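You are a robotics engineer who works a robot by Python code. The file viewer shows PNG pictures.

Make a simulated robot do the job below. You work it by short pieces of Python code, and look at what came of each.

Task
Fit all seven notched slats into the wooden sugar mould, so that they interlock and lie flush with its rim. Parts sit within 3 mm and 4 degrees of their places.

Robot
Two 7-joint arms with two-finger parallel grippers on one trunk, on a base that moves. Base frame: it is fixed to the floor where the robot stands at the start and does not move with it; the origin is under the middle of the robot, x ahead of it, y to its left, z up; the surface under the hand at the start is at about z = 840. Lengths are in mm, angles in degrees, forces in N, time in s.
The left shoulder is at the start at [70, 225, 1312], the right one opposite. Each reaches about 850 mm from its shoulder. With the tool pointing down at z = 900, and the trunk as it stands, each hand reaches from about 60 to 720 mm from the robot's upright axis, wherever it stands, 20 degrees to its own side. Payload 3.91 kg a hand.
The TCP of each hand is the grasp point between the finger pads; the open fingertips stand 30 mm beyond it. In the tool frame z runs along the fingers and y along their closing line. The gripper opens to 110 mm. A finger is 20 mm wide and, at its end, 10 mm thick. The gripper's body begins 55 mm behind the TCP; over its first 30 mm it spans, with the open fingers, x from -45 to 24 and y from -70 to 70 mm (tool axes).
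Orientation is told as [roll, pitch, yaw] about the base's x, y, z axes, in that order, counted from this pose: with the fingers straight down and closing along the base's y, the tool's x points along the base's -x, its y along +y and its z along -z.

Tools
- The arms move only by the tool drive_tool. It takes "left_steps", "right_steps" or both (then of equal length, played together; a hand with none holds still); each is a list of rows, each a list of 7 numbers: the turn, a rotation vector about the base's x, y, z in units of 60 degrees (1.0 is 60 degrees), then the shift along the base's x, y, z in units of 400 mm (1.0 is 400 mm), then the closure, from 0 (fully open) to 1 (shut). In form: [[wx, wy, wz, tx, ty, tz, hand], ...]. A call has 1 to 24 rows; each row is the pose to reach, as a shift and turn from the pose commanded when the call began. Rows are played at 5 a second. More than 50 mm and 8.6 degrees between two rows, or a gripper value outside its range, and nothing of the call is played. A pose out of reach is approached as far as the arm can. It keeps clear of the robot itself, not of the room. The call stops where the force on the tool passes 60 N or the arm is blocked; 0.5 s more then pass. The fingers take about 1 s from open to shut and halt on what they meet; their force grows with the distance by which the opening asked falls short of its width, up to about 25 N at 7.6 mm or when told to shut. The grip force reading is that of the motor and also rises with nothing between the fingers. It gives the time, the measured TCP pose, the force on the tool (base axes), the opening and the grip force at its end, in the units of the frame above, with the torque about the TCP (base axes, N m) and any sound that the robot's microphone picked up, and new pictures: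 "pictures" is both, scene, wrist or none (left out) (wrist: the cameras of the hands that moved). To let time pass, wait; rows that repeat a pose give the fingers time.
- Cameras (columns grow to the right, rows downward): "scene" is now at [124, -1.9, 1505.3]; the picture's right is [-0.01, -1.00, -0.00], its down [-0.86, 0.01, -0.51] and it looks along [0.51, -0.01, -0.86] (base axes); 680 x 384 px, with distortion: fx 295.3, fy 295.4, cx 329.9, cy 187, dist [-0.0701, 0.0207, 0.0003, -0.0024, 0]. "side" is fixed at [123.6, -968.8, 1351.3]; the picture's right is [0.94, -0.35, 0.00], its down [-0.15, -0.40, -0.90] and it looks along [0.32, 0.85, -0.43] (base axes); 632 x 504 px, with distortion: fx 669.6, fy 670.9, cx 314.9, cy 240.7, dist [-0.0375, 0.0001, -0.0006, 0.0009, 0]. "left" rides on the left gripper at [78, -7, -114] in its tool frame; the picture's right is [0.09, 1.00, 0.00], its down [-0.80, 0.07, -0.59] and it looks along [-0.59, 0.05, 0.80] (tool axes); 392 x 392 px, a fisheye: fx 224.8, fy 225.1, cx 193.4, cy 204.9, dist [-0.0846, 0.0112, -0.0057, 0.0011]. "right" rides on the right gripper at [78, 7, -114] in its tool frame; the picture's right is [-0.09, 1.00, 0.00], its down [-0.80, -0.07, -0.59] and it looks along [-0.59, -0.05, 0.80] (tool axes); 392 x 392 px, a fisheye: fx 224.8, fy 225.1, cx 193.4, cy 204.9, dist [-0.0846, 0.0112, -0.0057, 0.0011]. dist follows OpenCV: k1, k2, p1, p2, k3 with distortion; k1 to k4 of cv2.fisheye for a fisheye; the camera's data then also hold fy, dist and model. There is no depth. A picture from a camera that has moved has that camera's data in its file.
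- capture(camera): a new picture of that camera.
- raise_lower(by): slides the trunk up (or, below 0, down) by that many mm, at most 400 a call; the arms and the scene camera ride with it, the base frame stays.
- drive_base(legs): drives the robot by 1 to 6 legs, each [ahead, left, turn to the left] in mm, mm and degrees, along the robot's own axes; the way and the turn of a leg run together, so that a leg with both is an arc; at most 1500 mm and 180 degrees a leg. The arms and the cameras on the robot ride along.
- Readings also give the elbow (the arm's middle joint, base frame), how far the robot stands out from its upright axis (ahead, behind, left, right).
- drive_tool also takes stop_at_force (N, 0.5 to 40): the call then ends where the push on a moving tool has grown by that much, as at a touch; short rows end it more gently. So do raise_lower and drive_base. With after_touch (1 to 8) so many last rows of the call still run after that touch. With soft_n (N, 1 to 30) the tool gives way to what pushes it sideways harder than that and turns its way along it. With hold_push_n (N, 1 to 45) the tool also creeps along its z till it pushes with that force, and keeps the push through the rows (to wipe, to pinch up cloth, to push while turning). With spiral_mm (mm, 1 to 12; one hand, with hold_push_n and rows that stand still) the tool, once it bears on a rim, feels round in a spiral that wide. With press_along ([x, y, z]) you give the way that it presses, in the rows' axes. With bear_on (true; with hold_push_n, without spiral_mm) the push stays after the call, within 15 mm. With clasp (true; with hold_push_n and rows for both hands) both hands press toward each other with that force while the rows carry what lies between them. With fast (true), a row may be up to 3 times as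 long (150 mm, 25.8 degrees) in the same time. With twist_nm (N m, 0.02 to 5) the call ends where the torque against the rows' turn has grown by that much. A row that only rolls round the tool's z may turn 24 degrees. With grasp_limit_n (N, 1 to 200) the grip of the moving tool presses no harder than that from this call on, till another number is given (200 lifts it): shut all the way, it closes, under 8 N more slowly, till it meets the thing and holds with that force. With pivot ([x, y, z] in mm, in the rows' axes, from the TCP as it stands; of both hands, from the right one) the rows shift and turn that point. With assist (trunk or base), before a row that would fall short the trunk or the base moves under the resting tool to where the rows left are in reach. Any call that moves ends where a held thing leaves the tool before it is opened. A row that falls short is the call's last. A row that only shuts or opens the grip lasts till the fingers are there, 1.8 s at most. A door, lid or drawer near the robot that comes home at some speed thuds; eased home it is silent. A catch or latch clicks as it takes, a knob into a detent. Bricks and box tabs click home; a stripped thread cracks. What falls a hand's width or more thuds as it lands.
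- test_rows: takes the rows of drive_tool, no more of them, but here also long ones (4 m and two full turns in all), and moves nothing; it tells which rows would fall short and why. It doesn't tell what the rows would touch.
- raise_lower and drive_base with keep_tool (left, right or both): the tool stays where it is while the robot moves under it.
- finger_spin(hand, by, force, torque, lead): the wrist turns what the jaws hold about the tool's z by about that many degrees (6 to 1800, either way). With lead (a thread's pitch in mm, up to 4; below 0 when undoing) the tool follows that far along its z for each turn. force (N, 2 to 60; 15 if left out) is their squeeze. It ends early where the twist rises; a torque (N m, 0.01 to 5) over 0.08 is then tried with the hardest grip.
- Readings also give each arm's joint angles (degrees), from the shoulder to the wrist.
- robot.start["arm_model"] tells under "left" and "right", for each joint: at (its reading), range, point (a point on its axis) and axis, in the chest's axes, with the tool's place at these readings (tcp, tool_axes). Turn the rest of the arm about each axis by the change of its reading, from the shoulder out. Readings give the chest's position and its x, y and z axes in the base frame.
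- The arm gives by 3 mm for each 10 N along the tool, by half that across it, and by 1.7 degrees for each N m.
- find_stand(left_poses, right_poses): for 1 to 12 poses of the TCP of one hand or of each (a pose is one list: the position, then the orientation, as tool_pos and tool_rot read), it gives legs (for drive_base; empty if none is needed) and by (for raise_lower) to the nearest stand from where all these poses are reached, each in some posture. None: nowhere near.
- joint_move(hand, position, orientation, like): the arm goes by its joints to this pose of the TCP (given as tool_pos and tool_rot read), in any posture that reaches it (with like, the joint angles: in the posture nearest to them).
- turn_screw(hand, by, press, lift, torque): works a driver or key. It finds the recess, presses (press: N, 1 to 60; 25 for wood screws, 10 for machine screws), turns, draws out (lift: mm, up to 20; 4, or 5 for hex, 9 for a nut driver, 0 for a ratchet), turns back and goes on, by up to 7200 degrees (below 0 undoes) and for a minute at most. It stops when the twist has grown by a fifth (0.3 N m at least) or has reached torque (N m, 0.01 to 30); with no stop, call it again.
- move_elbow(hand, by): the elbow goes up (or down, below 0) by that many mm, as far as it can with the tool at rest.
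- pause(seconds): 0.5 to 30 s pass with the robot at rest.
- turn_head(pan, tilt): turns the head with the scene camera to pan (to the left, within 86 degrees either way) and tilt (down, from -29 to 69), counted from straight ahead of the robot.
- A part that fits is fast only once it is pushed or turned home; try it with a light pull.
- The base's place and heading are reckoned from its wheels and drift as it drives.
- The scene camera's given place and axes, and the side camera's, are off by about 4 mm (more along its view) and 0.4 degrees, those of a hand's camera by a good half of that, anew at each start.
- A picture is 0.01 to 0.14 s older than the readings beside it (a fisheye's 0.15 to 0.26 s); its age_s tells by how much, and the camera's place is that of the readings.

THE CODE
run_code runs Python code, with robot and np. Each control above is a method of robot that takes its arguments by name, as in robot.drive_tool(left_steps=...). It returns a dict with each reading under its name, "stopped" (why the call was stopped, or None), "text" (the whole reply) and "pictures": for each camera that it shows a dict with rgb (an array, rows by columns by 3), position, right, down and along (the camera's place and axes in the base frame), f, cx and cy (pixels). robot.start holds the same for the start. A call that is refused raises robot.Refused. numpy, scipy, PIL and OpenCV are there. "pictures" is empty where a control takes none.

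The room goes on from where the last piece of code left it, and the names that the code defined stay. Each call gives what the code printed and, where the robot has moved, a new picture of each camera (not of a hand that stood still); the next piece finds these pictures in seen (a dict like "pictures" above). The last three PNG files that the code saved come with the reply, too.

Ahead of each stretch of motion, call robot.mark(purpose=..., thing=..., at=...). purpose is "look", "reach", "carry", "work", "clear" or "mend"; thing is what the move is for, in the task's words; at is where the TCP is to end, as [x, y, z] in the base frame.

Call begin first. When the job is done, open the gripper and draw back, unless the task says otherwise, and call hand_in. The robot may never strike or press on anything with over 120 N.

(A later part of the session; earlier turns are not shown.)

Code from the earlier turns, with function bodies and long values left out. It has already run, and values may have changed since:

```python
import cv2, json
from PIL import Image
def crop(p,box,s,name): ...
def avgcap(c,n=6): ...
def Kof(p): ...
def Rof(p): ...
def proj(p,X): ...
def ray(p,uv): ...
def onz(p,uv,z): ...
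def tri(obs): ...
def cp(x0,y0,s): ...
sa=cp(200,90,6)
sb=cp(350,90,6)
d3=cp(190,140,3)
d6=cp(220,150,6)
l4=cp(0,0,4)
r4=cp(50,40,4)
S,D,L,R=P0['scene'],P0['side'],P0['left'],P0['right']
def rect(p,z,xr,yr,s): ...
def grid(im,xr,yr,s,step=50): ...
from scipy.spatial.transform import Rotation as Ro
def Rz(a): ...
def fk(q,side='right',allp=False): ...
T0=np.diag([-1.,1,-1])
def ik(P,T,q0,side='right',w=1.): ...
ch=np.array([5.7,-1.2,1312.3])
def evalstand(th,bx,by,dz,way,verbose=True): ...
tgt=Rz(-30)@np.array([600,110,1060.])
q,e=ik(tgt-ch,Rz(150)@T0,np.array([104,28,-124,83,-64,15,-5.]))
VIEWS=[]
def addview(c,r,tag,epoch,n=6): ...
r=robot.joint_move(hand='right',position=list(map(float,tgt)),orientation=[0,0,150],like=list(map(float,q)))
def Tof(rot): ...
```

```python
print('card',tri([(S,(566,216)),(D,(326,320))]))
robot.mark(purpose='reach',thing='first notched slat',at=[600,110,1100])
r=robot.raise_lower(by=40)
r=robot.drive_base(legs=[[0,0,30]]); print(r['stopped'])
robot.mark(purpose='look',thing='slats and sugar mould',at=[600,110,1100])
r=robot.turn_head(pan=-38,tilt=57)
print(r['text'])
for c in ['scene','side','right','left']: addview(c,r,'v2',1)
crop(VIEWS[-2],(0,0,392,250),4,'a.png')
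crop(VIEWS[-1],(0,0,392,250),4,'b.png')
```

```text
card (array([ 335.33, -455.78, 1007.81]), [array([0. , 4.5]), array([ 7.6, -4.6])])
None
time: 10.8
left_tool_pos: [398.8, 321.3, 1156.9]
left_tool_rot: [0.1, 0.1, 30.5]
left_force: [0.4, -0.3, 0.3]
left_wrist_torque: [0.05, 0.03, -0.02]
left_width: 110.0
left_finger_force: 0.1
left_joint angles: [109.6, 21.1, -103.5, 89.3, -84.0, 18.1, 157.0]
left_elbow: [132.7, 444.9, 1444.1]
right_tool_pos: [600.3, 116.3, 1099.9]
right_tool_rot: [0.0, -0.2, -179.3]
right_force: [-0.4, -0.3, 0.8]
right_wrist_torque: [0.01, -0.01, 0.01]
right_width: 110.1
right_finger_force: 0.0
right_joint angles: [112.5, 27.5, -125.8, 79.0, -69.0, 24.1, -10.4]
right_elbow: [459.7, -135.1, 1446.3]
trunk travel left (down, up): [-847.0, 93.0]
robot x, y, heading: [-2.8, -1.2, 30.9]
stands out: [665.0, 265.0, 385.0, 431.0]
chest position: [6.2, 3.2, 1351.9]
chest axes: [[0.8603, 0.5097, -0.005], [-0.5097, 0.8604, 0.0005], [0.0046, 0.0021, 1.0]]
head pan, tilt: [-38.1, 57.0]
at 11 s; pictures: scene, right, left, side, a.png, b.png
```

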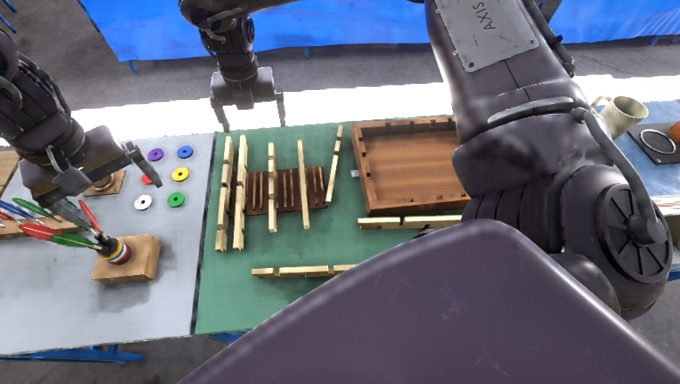

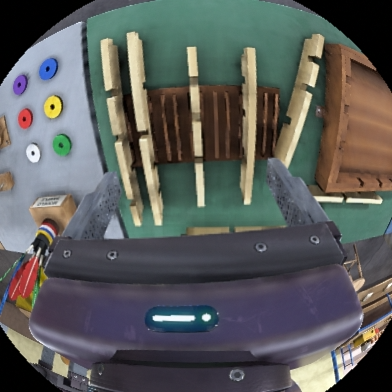

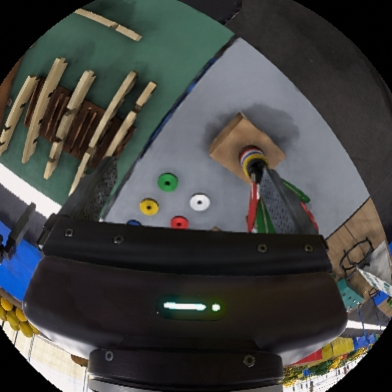

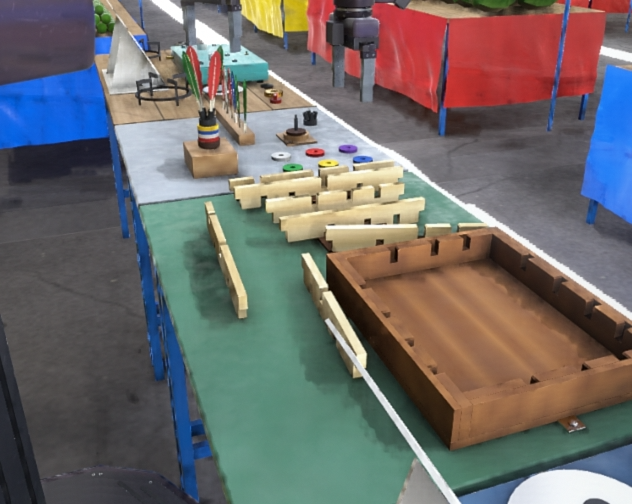

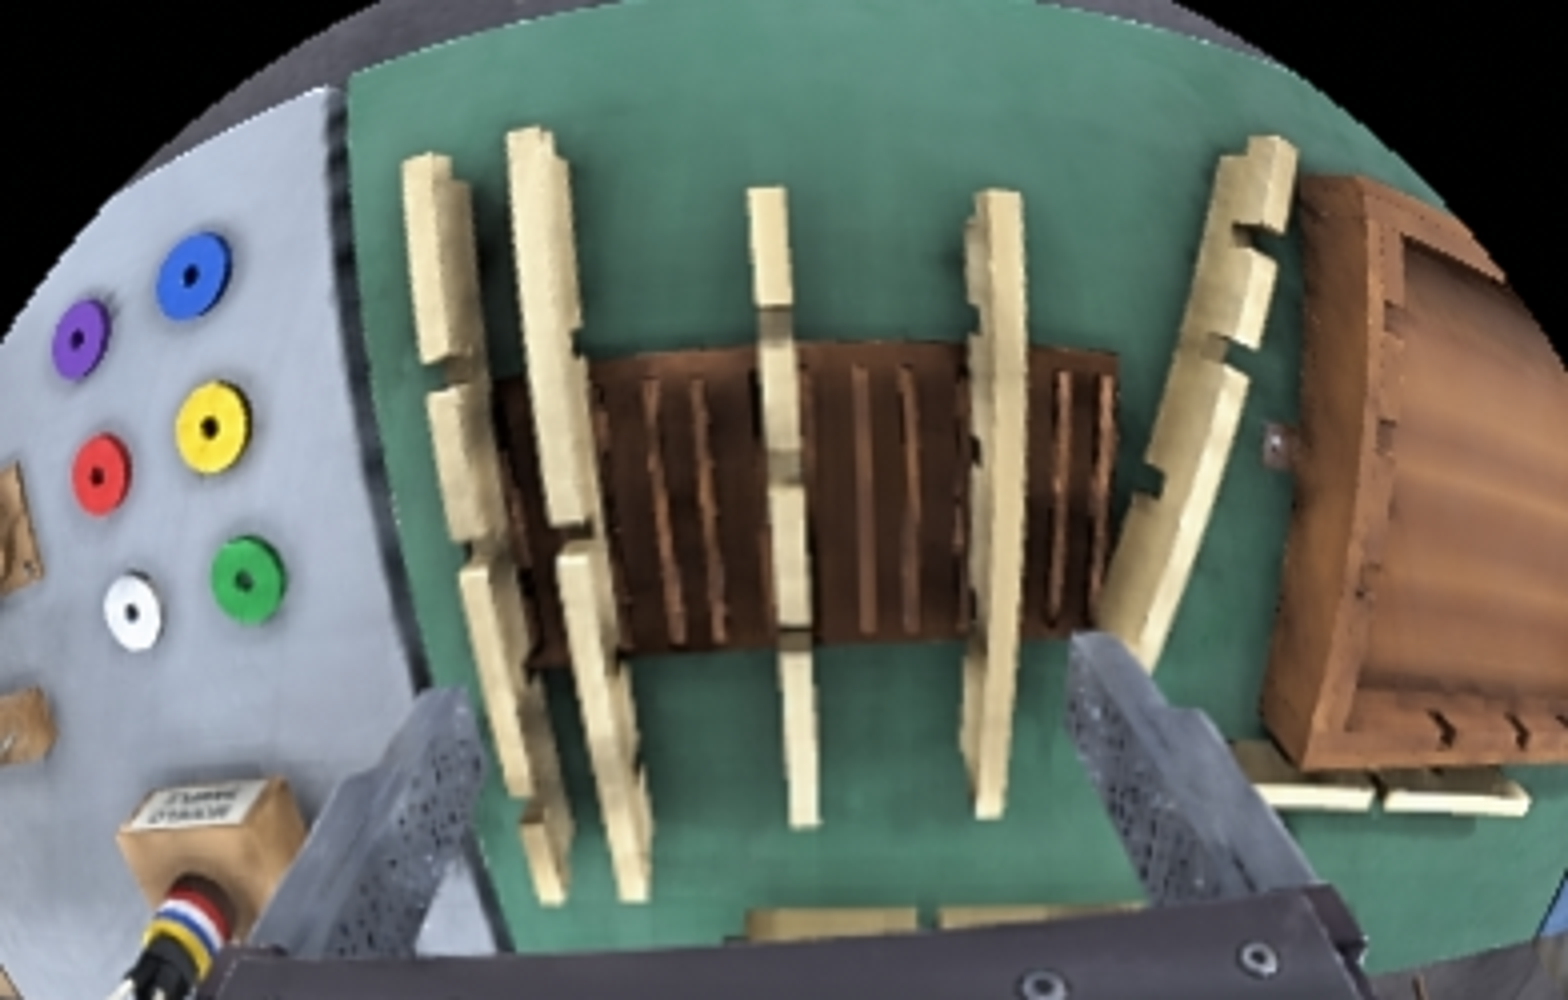

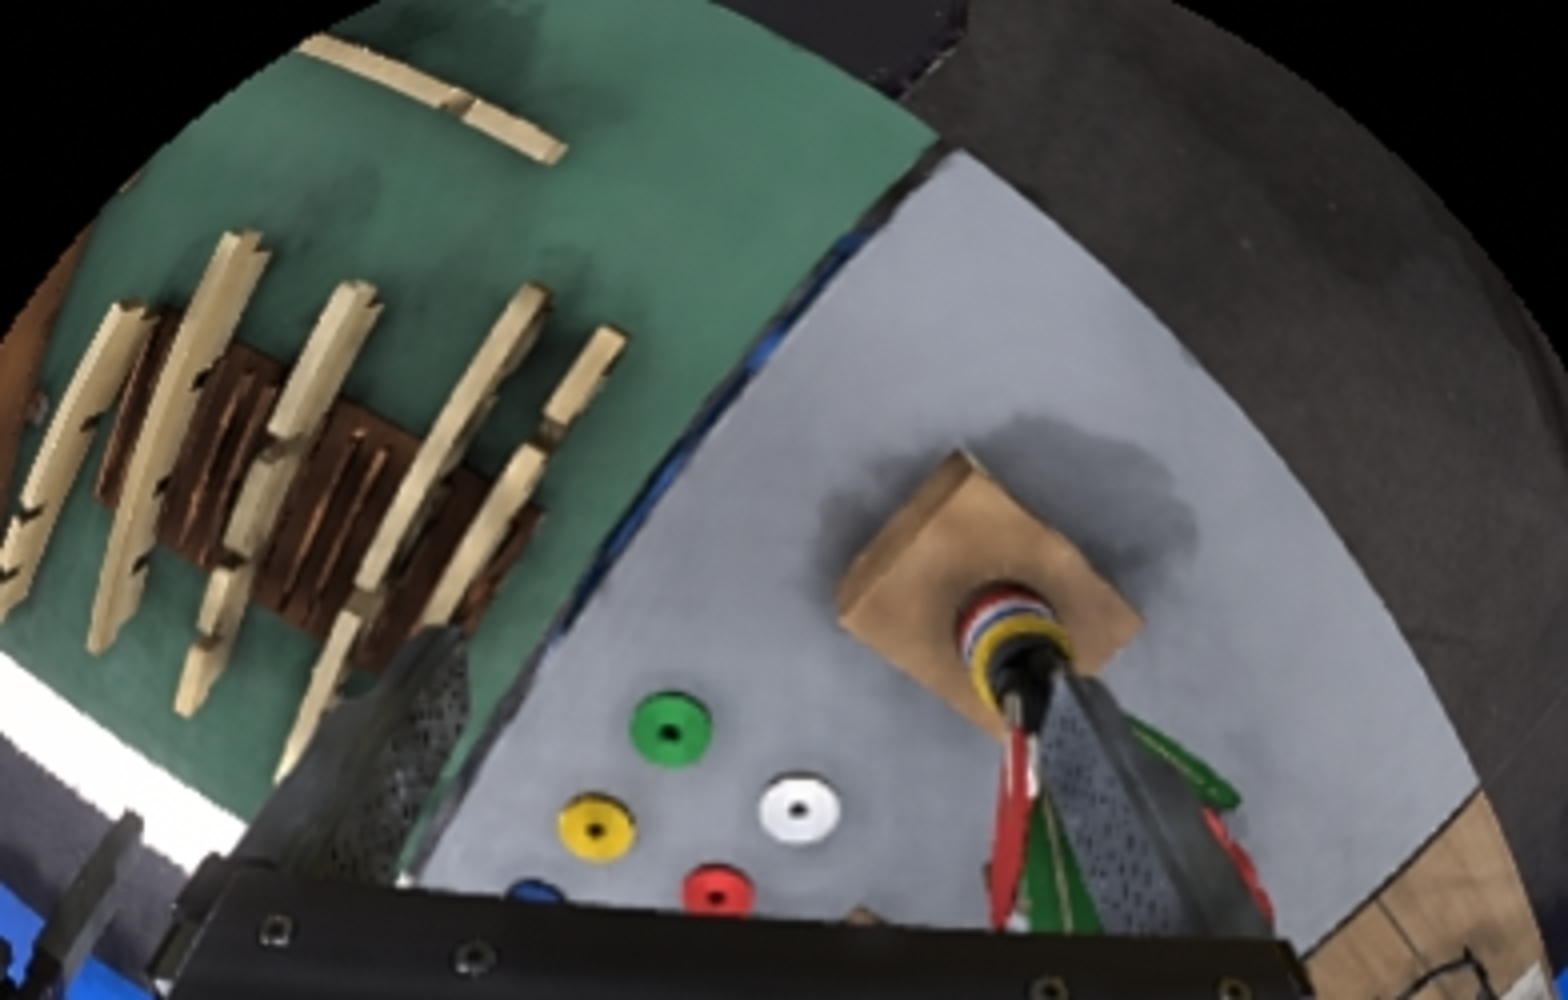

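```python
import scipy.ndimage as ndi, scipy.sparse as sps, time
PAT=dict(A='UUDU',B='DUDD',G='DUDU',C='UUU',D='DDD',E='DUU',F='DUD')
PV={};PS={};PM={}
def par(n,v,s):
    PV[n]=np.atleast_1d(np.array(v,float));PM[n]=PV[n].copy();PS[n]=np.ones_like(PV[n])*s
par('M',[602,-319,899,-0.7,0,0],[20,20,10,3,.1,.1])
par('ab',[127,164],10);par('wall',23,5);par('slot',[13,14.5,24],[3,2,3]);par('mh',58,5)
par('U',[-47,23,82],10);par('V',[75,-2,-69,-127],10)
par('th',12,2);par('H',48,5);par('ear',[10,-1],[4,2]);par('nw',14.5,2)
for k,v in dict(A=[567,235,898,-.7],B=[567,193,898,-.7],C=[570,111,898,-.7],D=[570,28,898,-.7],E=[625,-68,889,-16],F=[420,-235,889,84.5],G=[323,-13,889,265.5]).items():
    par(k,v+[0,0],[20,20,10,5,.3,3 if k in 'ABCD' else .1])
par('odo',[0,0,0],[5,5,.7])
par('c_right',np.zeros(6),[2,2,3,.3,.3,.3]);par('c_left',np.zeros(6),[2,2,3,.3,.3,.3])
par('c_scene',np.zeros(6),[3,3,5,.4,.4,.4]);par('c_side',np.zeros(6),[3,3,5,.4,.4,.4])
def rv(v): return cv2.Rodrigues(np.radians(np.array(v,float)))[0]
def pose6(v): return v[:3],Rz(v[3])@rv([0,v[4],0])@rv([v[5],0,0])
def prepview(i):
    p=VIEWS[i]
    if 'v%d'%i not in PV:
        par('v%d'%i,np.zeros(6),[1e-3]*6 if p['cam']=='side' else [.5,.5,.5,.1,.1,.1])
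        p.setdefault('objs',{k:k for k in 'MABCDEFG'})
def camof(i,P=None):
    P=P or PV;p=VIEWS[i];c=P['c_'+p['cam']]+P['v%d'%i]
    Rm=Rof(p);pos=p['position']+Rm.T@c[:3];Rm=(Rm.T@rv(c[3:])).T
    if p['epoch']==0 or p['cam']=='side':
        o=P['odo'];Q=Rz(o[2]);pos=Q@pos+[o[0],o[1],0];Rm=Rm@Q.T
    q=dict(p);q['position']=pos;q['right'],q['down'],q['along']=Rm
    return q
def objpose(name,i,P=None):
    P=P or PV
    t,Q=pose6(P[name])
    if name.endswith('h'):   # held: pose in a hand frame (z up) tied to the reported tool pose
        p=VIEWS[i];Hh=Tof(p['rot'])@T0; o=p['tcp']
        if 'hp' in p: d=P[p['hp']];o=o+d[:3];Hh=rv(d[3:])@Hh
        return o+Hh@t,Hh@Q
    return t,Q
def slatgeom(k,P):
    lg=len(PAT[k])==4;h=P['ab'][1 if lg else 0];N=P['V' if lg else 'U'];H=P['H'][0];w=P['nw'][0]/2
    Le,Lb=h+P['ear'][0],h+P['ear'][1]
    o=[3,2,1,0] if lg else [0,1,2]
    pr=[(-Le,0)]
    for j in o:
        if PAT[k][j]=='U': pr+=[(N[j]-w,0),(N[j]-w,-H/2),(N[j]+w,-H/2),(N[j]+w,0)]
    pr+=[(Le,0),(Le,-H/2),(Lb,-H/2),(Lb,-H)]
    for j in o[::-1]:
        if PAT[k][j]=='D': pr+=[(N[j]+w,-H),(N[j]+w,-H/2),(N[j]-w,-H/2),(N[j]-w,-H)]
    pr+=[(-Lb,-H),(-Lb,-H/2),(-Le,-H/2)]
    t=P['th'][0]/2;E=[]
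    for a,b in zip(pr,pr[1:]+pr[:1]):
        E+=[((a[0],t,a[1]),(b[0],t,b[1])),((a[0],-t,a[1]),(b[0],-t,b[1])),((a[0],-t,a[1]),(a[0],t,a[1]))]
    B=[]
    for ch_,Lx,z0,z1 in(('U',Le,-H/2,0),('D',Lb,-H,-H/2)):
        c=[-Lx]+[x for j in o if PAT[k][j]==ch_ for x in(N[j]-w,N[j]+w)]+[Lx]
        B+=[((c[m],-t,z0),(c[m+1],t,z1)) for m in range(0,len(c),2)]
    return np.array(E),np.array(B)
def mouldgeom(P):
    a,b=P['ab'];w=P['wall'][0];sd,sw,sh=P['slot'];sw=sw/2;mh=P['mh'][0];H=P['H'][0];E=[];B=[]
    A_,B_=a+w,b+w
    cs=[(1,1),(1,-1),(-1,-1),(-1,1)]
    for (i,j),(k,l) in zip(cs,cs[1:]+cs[:1]):
        E+=[((i*A_,j*B_,0),(k*A_,l*B_,0)),((i*A_,j*B_,-mh),(k*A_,l*B_,-mh)),((i*A_,j*B_,0),(i*A_,j*B_,-mh)),((i*a,j*b,0),(i*a,j*b,-H))]
    for ax,h,g,N in((0,a,b,P['V'][::-1]),(1,b,a,P['U'])):
        for s in(1,-1):
            f=(lambda d,m,z:(s*d,m,z)) if ax==0 else (lambda d,m,z:(m,s*d,z))
            c=[-g]+[x for n in N for x in(n-sw,n+sw)]+[g]
            for m in range(0,len(c),2):
                E.append((f(h,c[m]+2,0),f(h,c[m+1]-2,0)));B.append((f(h,c[m]-(sd if m==0 else 0),-sh),f(h+sd,c[m+1]+(sd if m==len(c)-2 else 0),0)))
            for n in N:
                E+=[(f(h+sd,n-sw,0),f(h+sd,n+sw,0)),(f(h,n-sw,-sh),f(h,n+sw,-sh)),(f(h,n-sw,-3),f(h,n-sw,-sh)),(f(h,n+sw,-3),f(h,n+sw,-sh))]
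            B+=[(f(h,-g-w,-mh),f(h+w,g+w,-sh)),(f(h+sd,-g-w,-sh),f(h+w,g+w,0))]
    B.append(((-a,-b,-mh),(a,b,-H-.3)))
    return np.array(E),np.sort(np.array(B),axis=1)
def geom(k,P=None):
    P=P or PV
    return mouldgeom(P) if k=='M' else slatgeom(k,P)
for i in range(len(VIEWS)): prepview(i)
print([(i,p['cam'],p['tag']) for i,p in enumerate(VIEWS)])
def endp(k,s): return lambda P:(k,np.array([s*(P['ab'][1 if len(PAT[k])==4 else 0]+P['ear'][0]),0,0]))
def cor(i,j,o=1): return lambda P:('M',np.array([i*(P['ab'][0]+o*P['wall'][0]),j*(P['ab'][1]+o*P['wall'][0]),0]))
z4=cp(0,0,4);s8=cp(350,90,8);d5=cp(300,215,5)
PTS=[(9,endp('A',1),z4(418,156)),(9,endp('A',-1),z4(549,906)),(9,endp('B',1),z4(523,129)),(9,endp('B',-1),z4(631,903)),(9,endp('C',1),z4(766,187)),(9,endp('C',-1),z4(806,828)),(9,endp('D',1),z4(1005,191)),(9,endp('D',-1),z4(990,818)),(9,endp('E',1),z4(1289,143)),(9,cor(1,1),z4(1360,177)),(9,cor(-1,1),z4(1306,767)),
(10,endp('A',-1),z4(617,331)),(10,endp('B',-1),z4(531,286)),(10,endp('C',-1),z4(348,284)),(10,endp('C',1),z4(183,713)),(10,endp('D',-1),z4(230,233)),(10,endp('D',1),z4(94,651)),
(6,cor(1,1),z4(303,261)),(6,cor(1,1,0),z4(381,251)),(6,cor(-1,1),z4(797,847)),(6,cor(-1,1,0),z4(812,781)),(6,cor(-1,-1),z4(1522,450)),(6,cor(-1,-1,0),z4(1484,419)),(6,endp('E',1),z4(248,313)),(6,endp('E',-1),z4(544,891)),(6,endp('F',1),z4(761,902)),(6,endp('F',-1),z4(1330,642)),
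(4,cor(1,1),s8(184,118)),(4,cor(-1,1),s8(254,849)),(4,cor(-1,-1),s8(1481,852)),(4,cor(1,-1),s8(1203,135)),(4,cor(-1,-1,0),s8(1392,787)),(4,cor(1,1,0),s8(255,161)),(4,endp('F',1),s8(138,930)),(4,endp('F',-1),s8(1067,1000)),
(5,cor(-1,1),d5(134,197)),(5,cor(-1,-1),d5(772,973)),(5,cor(1,1,0),d5(962,96)),(5,endp('F',1),d5(27,192)),(5,endp('F',-1),d5(307,693)),(5,endp('E',-1),d5(130,60)),
(0,endp('D',-1),sa(678,690)),(1,endp('D',-1),d6(362,410)),(2,endp('D',-1),l4(667,268)),(0,endp('C',-1),sa(461,690)),(1,endp('C',-1),d6(278,302)),(2,endp('C',-1),l4(891,290)),(0,endp('C',1),sa(513,161)),(1,endp('C',1),d6(1100,202)),(2,endp('C',1),l4(805,864)),
(0,endp('G',1),sb(382,1003)),(1,endp('G',1),d3(155,468)),(3,endp('G',1),r4(583,92)),(0,endp('G',-1),sa(307,938)),(1,endp('G',-1),d3(55,187)),(3,endp('G',-1),r4(1201,201)),(2,endp('G',-1),l4(1038,105)),
(3,cor(-1,1),r4(725,372)),(2,cor(-1,1),l4(283,347)),(3,cor(-1,-1),r4(50,457)),(3,endp('F',1),r4(791,323)),(3,endp('F',-1),r4(243,333)),(0,endp('A',-1),sa(118,780)),(0,endp('B',-1),sa(227,782)),(1,endp('A',-1),d6(53,178)),(1,endp('B',-1),d6(87,222)),(0,endp('E',1),sa(964,93))]
def ptblock(i,fn,uv):
    k=fn(PV)[0]
    def f(P):
        _,x=fn(P);t,Q=objpose(k,i,P);return (proj(camof(i,P),t+Q@x)[0]-uv)/.6
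    return f,[k,'ab','wall','ear','odo','c_'+VIEWS[i]['cam'],'v%d'%i]
def solve(blocks,iters=4,free=None,c=1.5):
    global COV,OFF
    names=sorted({n for f,ns in blocks for n in ns if free is None or n in free});OFF={};N=0
    for n in names: OFF[n]=N;N+=len(PV[n])
    for it in range(iters):
        Hs=np.zeros((N,N));g=np.zeros(N);allr=[]
        for f,ns in blocks:
            ns=[n for n in ns if n in OFF]
            if not ns: continue
            r0=f(PV);J=[];ix=[]
            for n in ns:
                for j in range(len(PV[n])):
                    P=dict(PV);P[n]=PV[n].copy();P[n][j]+=1e-3;J.append((f(P)-r0)/1e-3);ix.append(OFF[n]+j)
            J=np.array(J);w=1/(1+(r0/c)**2)*getattr(f,'w',1)
            if getattr(f,'hard',0): w=np.ones_like(r0)
            Hs[np.ix_(ix,ix)]+=(J*w)@J.T;g[ix]+=(J*w)@r0;allr.append(r0)
        for n in names:
            s=np.arange(OFF[n],OFF[n]+len(PV[n]));Hs[s,s]+=1/PS[n]**2;g[s]+=(PV[n]-PM[n])/PS[n]**2
        COV=np.linalg.inv(Hs);d=-COV@g
        for n in names: PV[n]=PV[n]+d[OFF[n]:OFF[n]+len(PV[n])]
    r=np.concatenate(allr);return len(r),np.median(np.abs(r))*1.48
def show(ns):
    for n in ns:
        print(n,PV[n],'+-',np.sqrt(np.diag(COV))[OFF[n]:OFF[n]+len(PV[n])] if n in OFF else '')
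print(solve([ptblock(*x) for x in PTS],6,c=5))
show(list('MABCDEFG')+['ab','wall','ear','odo','c_right','c_left','c_scene','c_side'])
```

```text
[(0, 'scene', 'start'), (1, 'side', 'start'), (2, 'left', 'start'), (3, 'right', 'start'), (4, 'scene', 'v1'), (5, 'side', 'v1'), (6, 'right', 'v1'), (7, 'scene', 'v2'), (8, 'side', 'v2'), (9, 'right', 'v2'), (10, 'left', 'v2')]
(134, np.float64(0.4019332441969098))
M [ 601.98 -321.78  897.85   -0.83   -0.03   -0.01] +- [1.75 1.88 1.83 0.23 0.09 0.08]
A [574.55 237.5  894.36  -1.14  -0.03   0.  ] +- [1.16 1.26 2.33 0.29 0.29 3.  ]
B [574.46 195.52 894.58  -0.85   0.05   0.  ] +- [1.12 1.14 2.29 0.27 0.29 3.  ]
C [572.85 111.89 893.    -0.73   0.15   0.  ] +- [1.06 1.03 2.04 0.24 0.22 3.  ]
D [571.9   27.96 892.79  -0.85   0.14   0.  ] +- [1.08 1.1  2.11 0.29 0.27 3.  ]
E [626.83 -65.38 890.7  -16.14   0.33   0.  ] +- [1.27 1.45 2.01 0.4  0.24 0.1 ]
F [ 422.19 -233.26  886.67   84.62   -0.06    0.  ] +- [1.58 1.7  1.87 0.28 0.19 0.1 ]
G [325.4  -12.71 885.57 265.4   -0.1    0.  ] +- [1.29 1.43 1.99 0.26 0.19 0.1 ]
ab [125.6  165.32] +- [0.68 0.78]
wall [22.04] +- [0.49]
ear [10.8 -1. ] +- [0.52 2.  ]
odo [2.15 0.66 0.13] +- [1.21 2.16 0.18]
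c_right [ 2.41  1.01 -0.03  0.21 -0.09  0.07] +- [1.14 1.36 1.53 0.17 0.15 0.15]
c_left [ 2.43  1.69 -1.46 -0.31 -0.05 -0.1 ] +- [1.46 1.49 1.73 0.21 0.19 0.18]
c_scene [ 3.61 -0.96  2.75 -0.25  0.24 -0.07] +- [2.22 2.22 2.61 0.18 0.18 0.17]
c_side [ 0.68  1.99  3.85 -0.16 -0.06 -0.07] +- [2.25 2.26 3.59 0.12 0.13 0.17]
at 11 s; pictures: none, as the robot has not moved
```

```python
def hit(o,X,B,shr=.15):
    d=X-o;d=np.where(np.abs(d)<1e-9,1e-9,d)
    t0=(B[None,:,0]+shr-o)/d[:,None];t1=(B[None,:,1]-shr-o)/d[:,None]
    tn=np.minimum(t0,t1).max(2);tf=np.maximum(t0,t1).min(2)
    return ((tn<tf)&(tn<1)&(tf>0)).any(1)
def samples(i,step=2.0):
    p=VIEWS[i];cam=camof(i);out={};G={k:geom(k) for k in p['objs']};PO={k:objpose(n,i) for k,n in p['objs'].items()}
    w=p['width']/2
    GB=np.array([((-12,w-1.5,-60),(12,w+13,32)),((-12,-w-13,-60),(12,-w+1.5,32)),((-13,w-1.5,-60),(13,w+20,-5)),((-13,-w-20,-60),(13,-w+1.5,-5)),((-47,-75,-200),(29,75,-52))])
    T=Tof(p['rot'])
    for k in p['objs']:
        E=G[k][0];t,Q=PO[k];W=E@Q.T+t
        ln=np.linalg.norm(proj(cam,W[:,0])-proj(cam,W[:,1]),axis=1)
        ei=[];fr=[]
        for j,l in enumerate(ln):
            n=int(min(l,500)/step)
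            if l>3: n=max(n,1);ei+=[j]*n;fr+=list((np.arange(n)+.5)/n)
        if not ei: continue
        ei=np.array(ei);fr=np.array(fr);X=W[ei,0]+(W[ei,1]-W[ei,0])*fr[:,None]
        uv=proj(cam,X);tg=proj(cam,X+(W[ei,1]-W[ei,0])*1e-3)-uv;tg/=np.linalg.norm(tg,axis=1)[:,None]+1e-12
        hh,ww=p['rgb'].shape[:2];dd=X-cam['position']
        ok=(uv[:,0]>3)&(uv[:,1]>3)&(uv[:,0]<ww-4)&(uv[:,1]<hh-4)&(dd@cam['along']/np.linalg.norm(dd,axis=1)>.5)
        if p['model']=='fisheye': ok&=np.hypot(uv[:,0]-p['cx'],uv[:,1]-p['cy'])<221
        for k2 in p['objs']:
            t2,Q2=PO[k2];ok&=~hit((cam['position']-t2)@Q2,(X-t2)@Q2,G[k2][1])
        ok&=~hit((cam['position']-p['tcp'])@T,(X-p['tcp'])@T,GB)
        ok&=~hit(cam['position'],X,np.array([((505,-33,830),(645,256,866))]))  # rack
        for poly in p.get('masks',[]):
            m=np.zeros((hh,ww),np.uint8);cv2.fillPoly(m,[np.array(poly,np.int32)],1)
            ok&=m[np.clip(uv[:,1],0,hh-1).astype(int),np.clip(uv[:,0],0,ww-1).astype(int)]==0
        out[k]=dict(ei=ei[ok],fr=fr[ok],uv=uv[ok],n=np.c_[-tg[ok,1],tg[ok,0]])
    return out
from scipy.spatial import cKDTree
def measure(i,Rr=2.0,thr=9):
    p=VIEWS[i];sm=samples(i);im=p['rgb'].astype(float)
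    co=[ndi.spline_filter(ndi.gaussian_filter(im[...,c],.5)) for c in range(3)]
    alluv=np.concatenate([s['uv'] for s in sm.values()]);ids=np.concatenate([s['ei']+1000*j for j,s in enumerate(sm.values())])
    tree=cKDTree(alluv);res={}
    for j,(k,s) in enumerate(sm.items()):
        if len(s['ei'])==0 or k in p.get('skip',''): continue
        ok=np.array([np.all(ids[l]==e+1000*j) for l,e in zip(tree.query_ball_point(s['uv'],2.1),s['ei'])])
        ts=np.arange(-Rr-.5,Rr+.51,.125);tg=np.c_[s['n'][:,1],-s['n'][:,0]]
        pr=0
        for a in(-.7,0,.7):
            Q=s['uv'][:,None]+a*tg[:,None]+s['n'][:,None]*ts[None,:,None]
            pr=pr+np.stack([ndi.map_coordinates(c,[Q[...,1],Q[...,0]],prefilter=False,mode='nearest') for c in co],-1)/3
        g=np.linalg.norm(np.gradient(pr,.125,axis=1),axis=2)/1.73
        m=np.argmax(g,1);ok&=(m>2)&(m<len(ts)-3);m=np.clip(m,1,len(ts)-2);ar=np.arange(len(m))
        a,b,c=g[ar,m-1],g[ar,m],g[ar,m+1];d=ts[m]+.125*.5*(a-c)/(a-2*b+c-1e-9);ok&=b>thr
        if ok.sum(): res[k]=dict(ei=s['ei'][ok],fr=s['fr'][ok],n=s['n'][ok],uv=(s['uv']+s['n']*d[:,None])[ok],g=b[ok],sg=np.sign((pr[ar,m+1]-pr[ar,m-1]).sum(1))[ok])
    p['meas']=res
for c in('scene','side','left','right'): par('b_'+c,0,.3)
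GN=['ab','wall','slot','mh','U','V','th','H','ear','nw']
def edgeblock(i,k):
    p=VIEWS[i];m=p['meas'][k];nm=p['objs'][k];cache={}
    def f(P):
        key=tuple(np.concatenate([P[n] for n in GN]))
        if cache.get('k')!=key:
            E=geom(k,P)[0];cache['k']=key;cache['x']=E[m['ei'],0]+(E[m['ei'],1]-E[m['ei'],0])*m['fr'][:,None]
        t,Q=objpose(nm,i,P)
        return (((proj(camof(i,P),cache['x']@Q.T+t)-m['uv'])*m['n']).sum(1)+P['b_'+p['cam']][0]*m['sg'])/.3
    cnt=np.bincount(m['ei'])[m['ei']]
    f.w=np.minimum(1,m['g']/25)/(1+cnt/6)
    return f,[nm,'odo','c_'+p['cam'],'b_'+p['cam'],'v%d'%i]+GN+([p['hp']] if 'hp' in p else [])
def fit(ids=None,Rr=2.0,free=None,iters=2,remeasure=None,extra=[]):
    ids=list(range(len(VIEWS))) if ids is None else ids
    ids=[i for i in ids if not VIEWS[i].get('off')]
    for i in ids:
        if remeasure is None or i in remeasure or 'meas' not in VIEWS[i]: measure(i,Rr)
    return solve([edgeblock(i,k) for i in ids for k in VIEWS[i]['meas']]+extra,iters,free)
def draw(i,box,s,name,meas=False):
    p=VIEWS[i];im=Image.fromarray(p['rgb']).crop(box);im=np.array(im.resize((int(im.width*s),int(im.height*s)),Image.BICUBIC))
    for k,sm in samples(i,1.2).items():
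        for uv in sm['uv']: cv2.circle(im,tuple(np.round((uv+.5-box[:2])*s-.5).astype(int).tolist()),1,(255,0,0) if k!='M' else (0,255,255),-1)
    if meas:
        for k,sm in p['meas'].items():
            for uv in sm['uv']: cv2.circle(im,tuple(np.round((uv+.5-box[:2])*s-.5).astype(int).tolist()),1,(0,0,255),-1)
    Image.fromarray(im).save(name)
CARD=[(322,316),(332,316),(462,500),(400,504),(400,440)]
for i in(1,5,8): VIEWS[i]['masks']=[CARD]
VIEWS[1]['off']=VIEWS[5]['off']=VIEWS[0]['off']=True
VIEWS[4]['masks']=[[(232,60),(250,60),(257,128),(245,128)],[(311,60),(324,60),(324,128),(311,128)]]
VIEWS[7]['masks']=[[(420,0),(452,150),(460,218),(400,236),(170,384),(680,384),(680,0)]]
VIEWS[3]['masks']=[[(336,202),(392,195),(392,260),(350,260)]]
t=time.time()
print(fit(Rr=2.5));print(fit(Rr=1.5));print(fit(Rr=1.2),time.time()-t)
show(list('MABCDEFG')+GN+['odo','c_right','c_left','c_scene','c_side','b_right','b_left','b_scene','b_side']+['v%d'%i for i in (2,3,4,6,7,9,10)])
draw(9,(0,0,392,250),4,'a.png');draw(6,(0,0,392,250),4,'b.png');draw(8,(190,140,632,460),4,'c.png')
```

```text
(7026, np.float64(0.8895439058753999))
(7005, np.float64(0.6066108991209511))
(7042, np.float64(0.5804564409030121)) 4.9946818351745605
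M [ 600.68 -323.02  897.81   -0.87   -0.1    -0.04] +- [1.04 1.19 1.52 0.12 0.06 0.05]
A [574.11 237.19 891.68  -0.94  -0.1    0.16] +- [0.83 0.79 1.59 0.13 0.09 0.22]
B [573.73 195.47 891.57  -0.92  -0.08   0.02] +- [0.79 0.73 1.58 0.12 0.09 0.18]
C [572.62 111.88 891.7   -0.98  -0.08  -0.28] +- [0.72 0.64 1.56 0.12 0.09 0.24]
D [571.33  28.02 891.59  -1.01  -0.18   0.05] +- [0.7  0.64 1.55 0.13 0.09 0.23]
E [626.37 -67.35 888.85 -15.64   1.12   0.23] +- [0.79 0.76 1.54 0.13 0.08 0.1 ]
F [ 421.18 -234.03  885.52   84.44    0.09   -0.  ] +- [0.86 1.02 1.53 0.13 0.09 0.09]
G [324.8  -12.78 885.2  265.44  -0.08  -0.02] +- [0.74 0.77 1.56 0.12 0.09 0.09]
ab [126.7  166.46] +- [0.35 0.44]
wall [21.72] +- [0.1]
slot [12.86 13.25 22.09] +- [0.09 0.18 0.29]
mh [54.96] +- [0.28]
U [-45.72  24.04  81.02] +- [0.19 0.15 0.27]
V [  80.24    3.41  -63.57 -126.84] +- [0.35 0.18 0.3  0.65]
th [12.06] +- [0.08]
H [43.21] +- [0.19]
ear [ 9.52 -1.84] +- [0.15 0.18]
nw [13.02] +- [0.2]
odo [1.09 0.38 0.04] +- [0.68 0.97 0.07]
c_right [1.53 0.08 0.98 0.17 0.03 0.17] +- [0.55 0.98 1.24 0.08 0.09 0.1 ]
c_left [ 3.96  1.24 -2.29 -0.28 -0.11 -0.08] +- [0.9  1.08 1.29 0.11 0.11 0.11]
c_scene [ 0.51 -3.26  4.1  -0.4   0.41 -0.16] +- [1.05 1.23 1.8  0.1  0.1  0.12]
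c_side [-0.3  -0.02  3.17 -0.3   0.01 -0.01] +- [1.75 1.53 2.45 0.05 0.1  0.07]
b_right [-0.1] +- [0.02]
b_left [-0.09] +- [0.02]
b_scene [-0.09] +- [0.02]
b_side [-0.11] +- [0.02]
v2 [-0.02 -0.22  0.15 -0.02  0.02  0.02] +- [0.45 0.46 0.45 0.08 0.08 0.08]
v3 [-0.01  0.13 -0.21  0.01 -0.    0.07] +- [0.49 0.46 0.42 0.09 0.08 0.07]
v4 [ 0.09  0.09 -0.15 -0.04  0.04  0.01] +- [0.48 0.47 0.43 0.08 0.08 0.08]
v6 [-0.24  0.3  -0.67  0.05 -0.05 -0.05] +- [0.45 0.43 0.39 0.08 0.07 0.07]
v7 [-0.08 -0.18  0.19  0.02 -0.01 -0.02] +- [0.48 0.47 0.43 0.08 0.08 0.08]
v9 [ 0.35 -0.43  0.9  -0.05  0.06  0.  ] +- [0.46 0.43 0.39 0.08 0.07 0.07]
v10 [ 0.27  0.3  -0.21 -0.01 -0.03 -0.03] +- [0.46 0.47 0.45 0.08 0.08 0.08]
at 11 s; pictures: a.png, b.png, c.png
```

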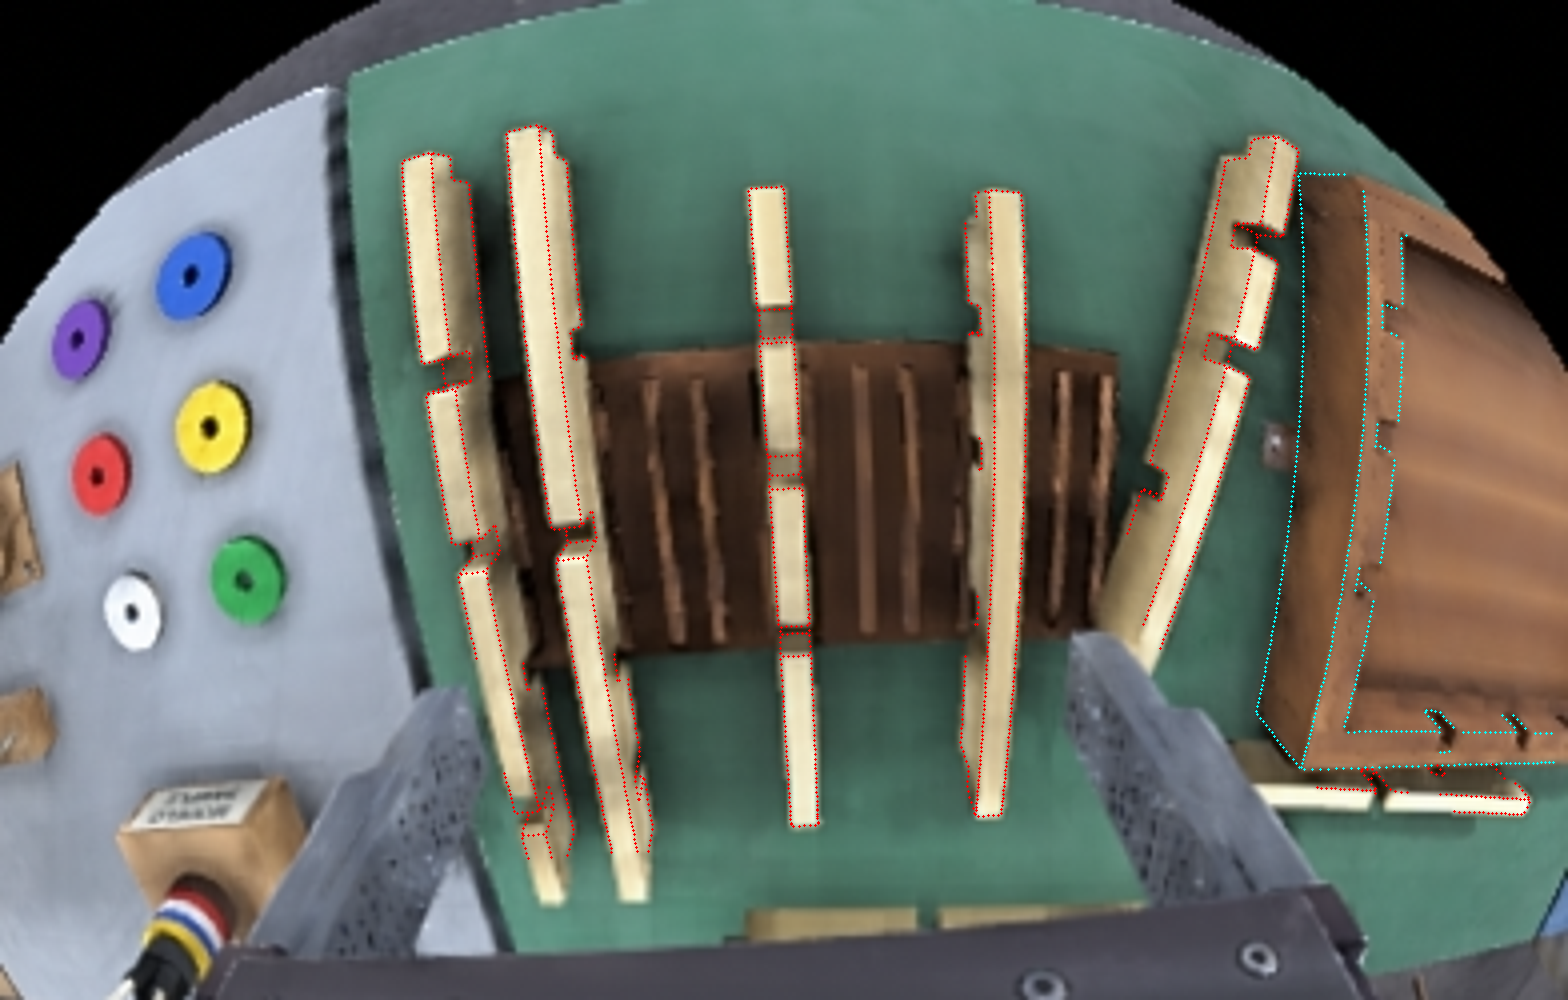

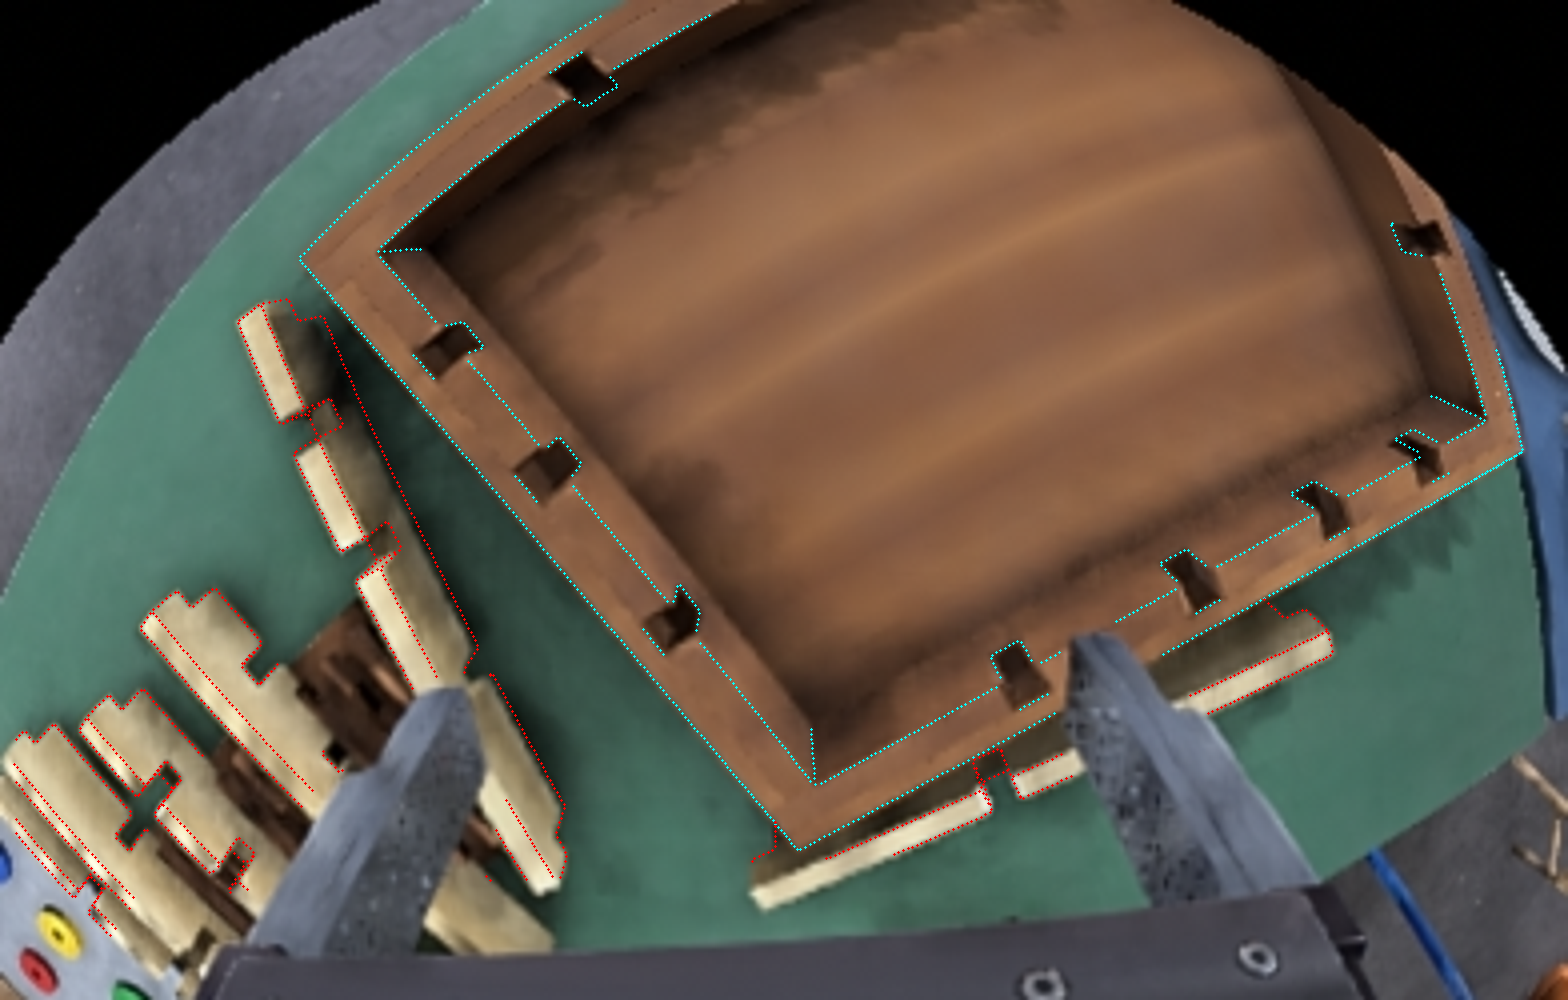

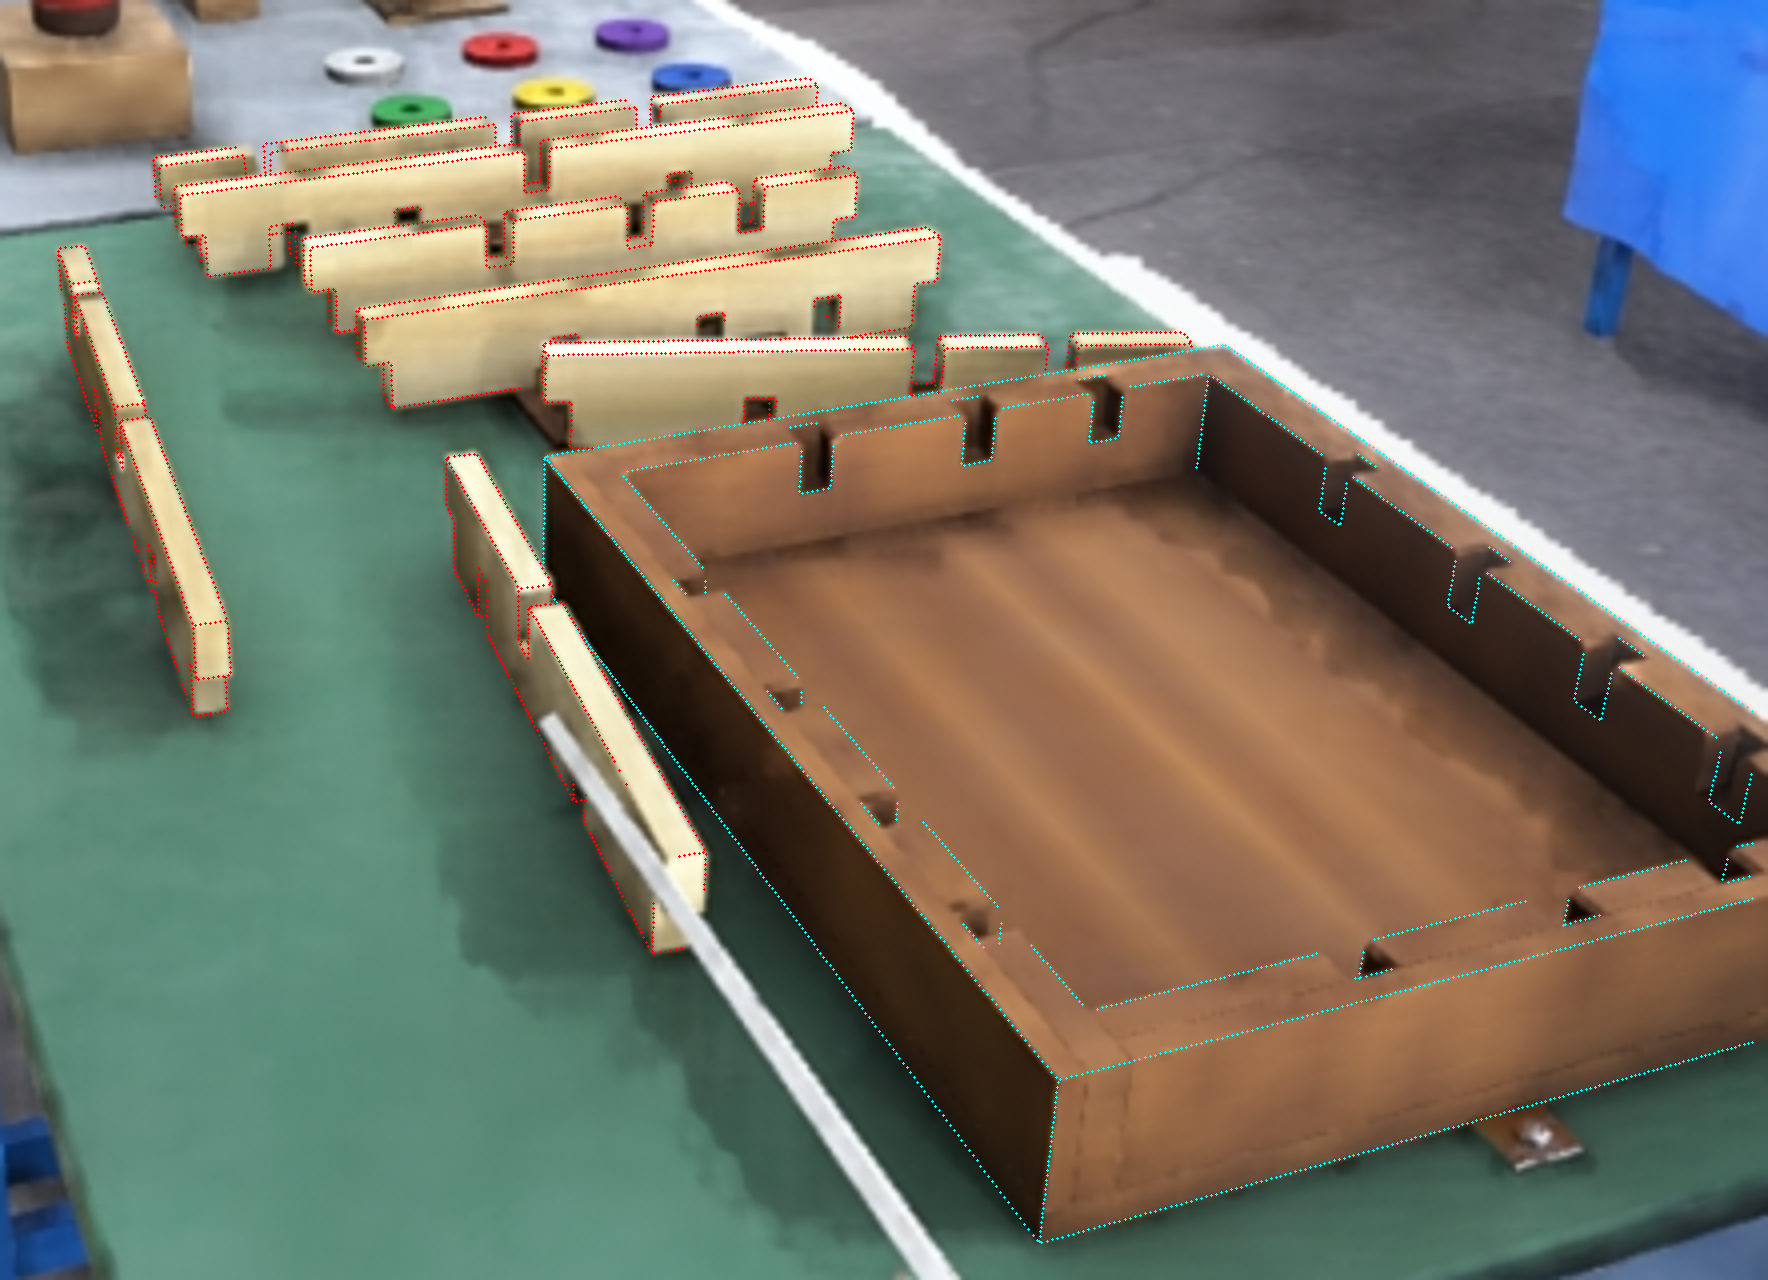

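```python
PV['V'][3]=-121.5;PS['E'][4:]=2
print(fit(Rr=1.5));print(fit(Rr=1.2))
show(list('MABCDEFG')+GN+['odo','c_right'])
c9,c2,c10=camof(9),camof(2),camof(10)
print(tri([(c9,z4(868,632)),(c2,z4(780,445))]),tri([(c9,z4(905,368)),(c2,z4(718,683))]),tri([(c9,z4(1063,371)),(c2,z4(582,674))]),tri([(c9,z4(678,642)),(c2,z4(970,470)),(c10,z4(385,449))]))
crop(VIEWS[9],(150,35,300,170),9,'a.png')
draw(8,(220,150,500,270),6,'b.png')
```

```text
(7015, np.float64(0.5600192501182522))
(7162, np.float64(0.5531780559814958))
M [ 600.48 -322.98  897.5    -0.93   -0.06    0.  ] +- [1.04 1.19 1.52 0.12 0.06 0.05]
A [574.5  237.41 891.91  -0.97  -0.05   0.31] +- [0.83 0.79 1.59 0.13 0.09 0.21]
B [574.01 195.69 891.76  -0.94  -0.02   0.11] +- [0.78 0.72 1.58 0.12 0.09 0.18]
C [572.78 112.06 891.8   -1.    -0.02  -0.18] +- [0.71 0.64 1.56 0.12 0.09 0.24]
D [571.45  28.16 891.65  -1.06  -0.11   0.17] +- [0.7  0.64 1.55 0.13 0.09 0.23]
E [626.31 -67.56 888.82 -15.59   1.2    4.89] +- [0.79 0.76 1.54 0.13 0.08 0.19]
F [ 421.04 -233.56  885.4    84.38    0.06   -0.01] +- [0.86 1.01 1.53 0.13 0.09 0.09]
G [324.83 -12.41 885.16 265.38  -0.1   -0.03] +- [0.74 0.77 1.55 0.12 0.09 0.09]
ab [126.74 166.48] +- [0.35 0.44]
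wall [21.72] +- [0.1]
slot [12.86 13.29 22.09] +- [0.09 0.17 0.28]
mh [55.] +- [0.28]
U [-45.75  24.08  81.03] +- [0.18 0.15 0.27]
V [  80.47    3.49  -63.52 -120.4 ] +- [0.34 0.17 0.3  0.37]
th [12.04] +- [0.08]
H [43.38] +- [0.18]
ear [ 9.56 -1.72] +- [0.14 0.18]
nw [13.09] +- [0.18]
odo [1.08 0.65 0.  ] +- [0.68 0.97 0.07]
c_right [ 1.58 -0.17  0.84  0.13  0.01  0.19] +- [0.55 0.98 1.24 0.08 0.09 0.1 ]
(array([512.67,  80.26, 855.5 ]), [array([ 0.5, -0.1]), array([ 0.5, -0. ])]) (array([631.17,  60.99, 857.35]), [array([ 0.3, -0. ]), array([ 0.2, -0. ])]) (array([631.35,  -5.2 , 856.21]), [array([ 0.2, -0. ]), array([ 0.2, -0. ])]) (array([513.96, 163.71, 854.65]), [array([ 0.5, -0.1]), array([0.4, 0. ]), array([0. , 0.1])])
at 11 s; pictures: a.png, b.png
```

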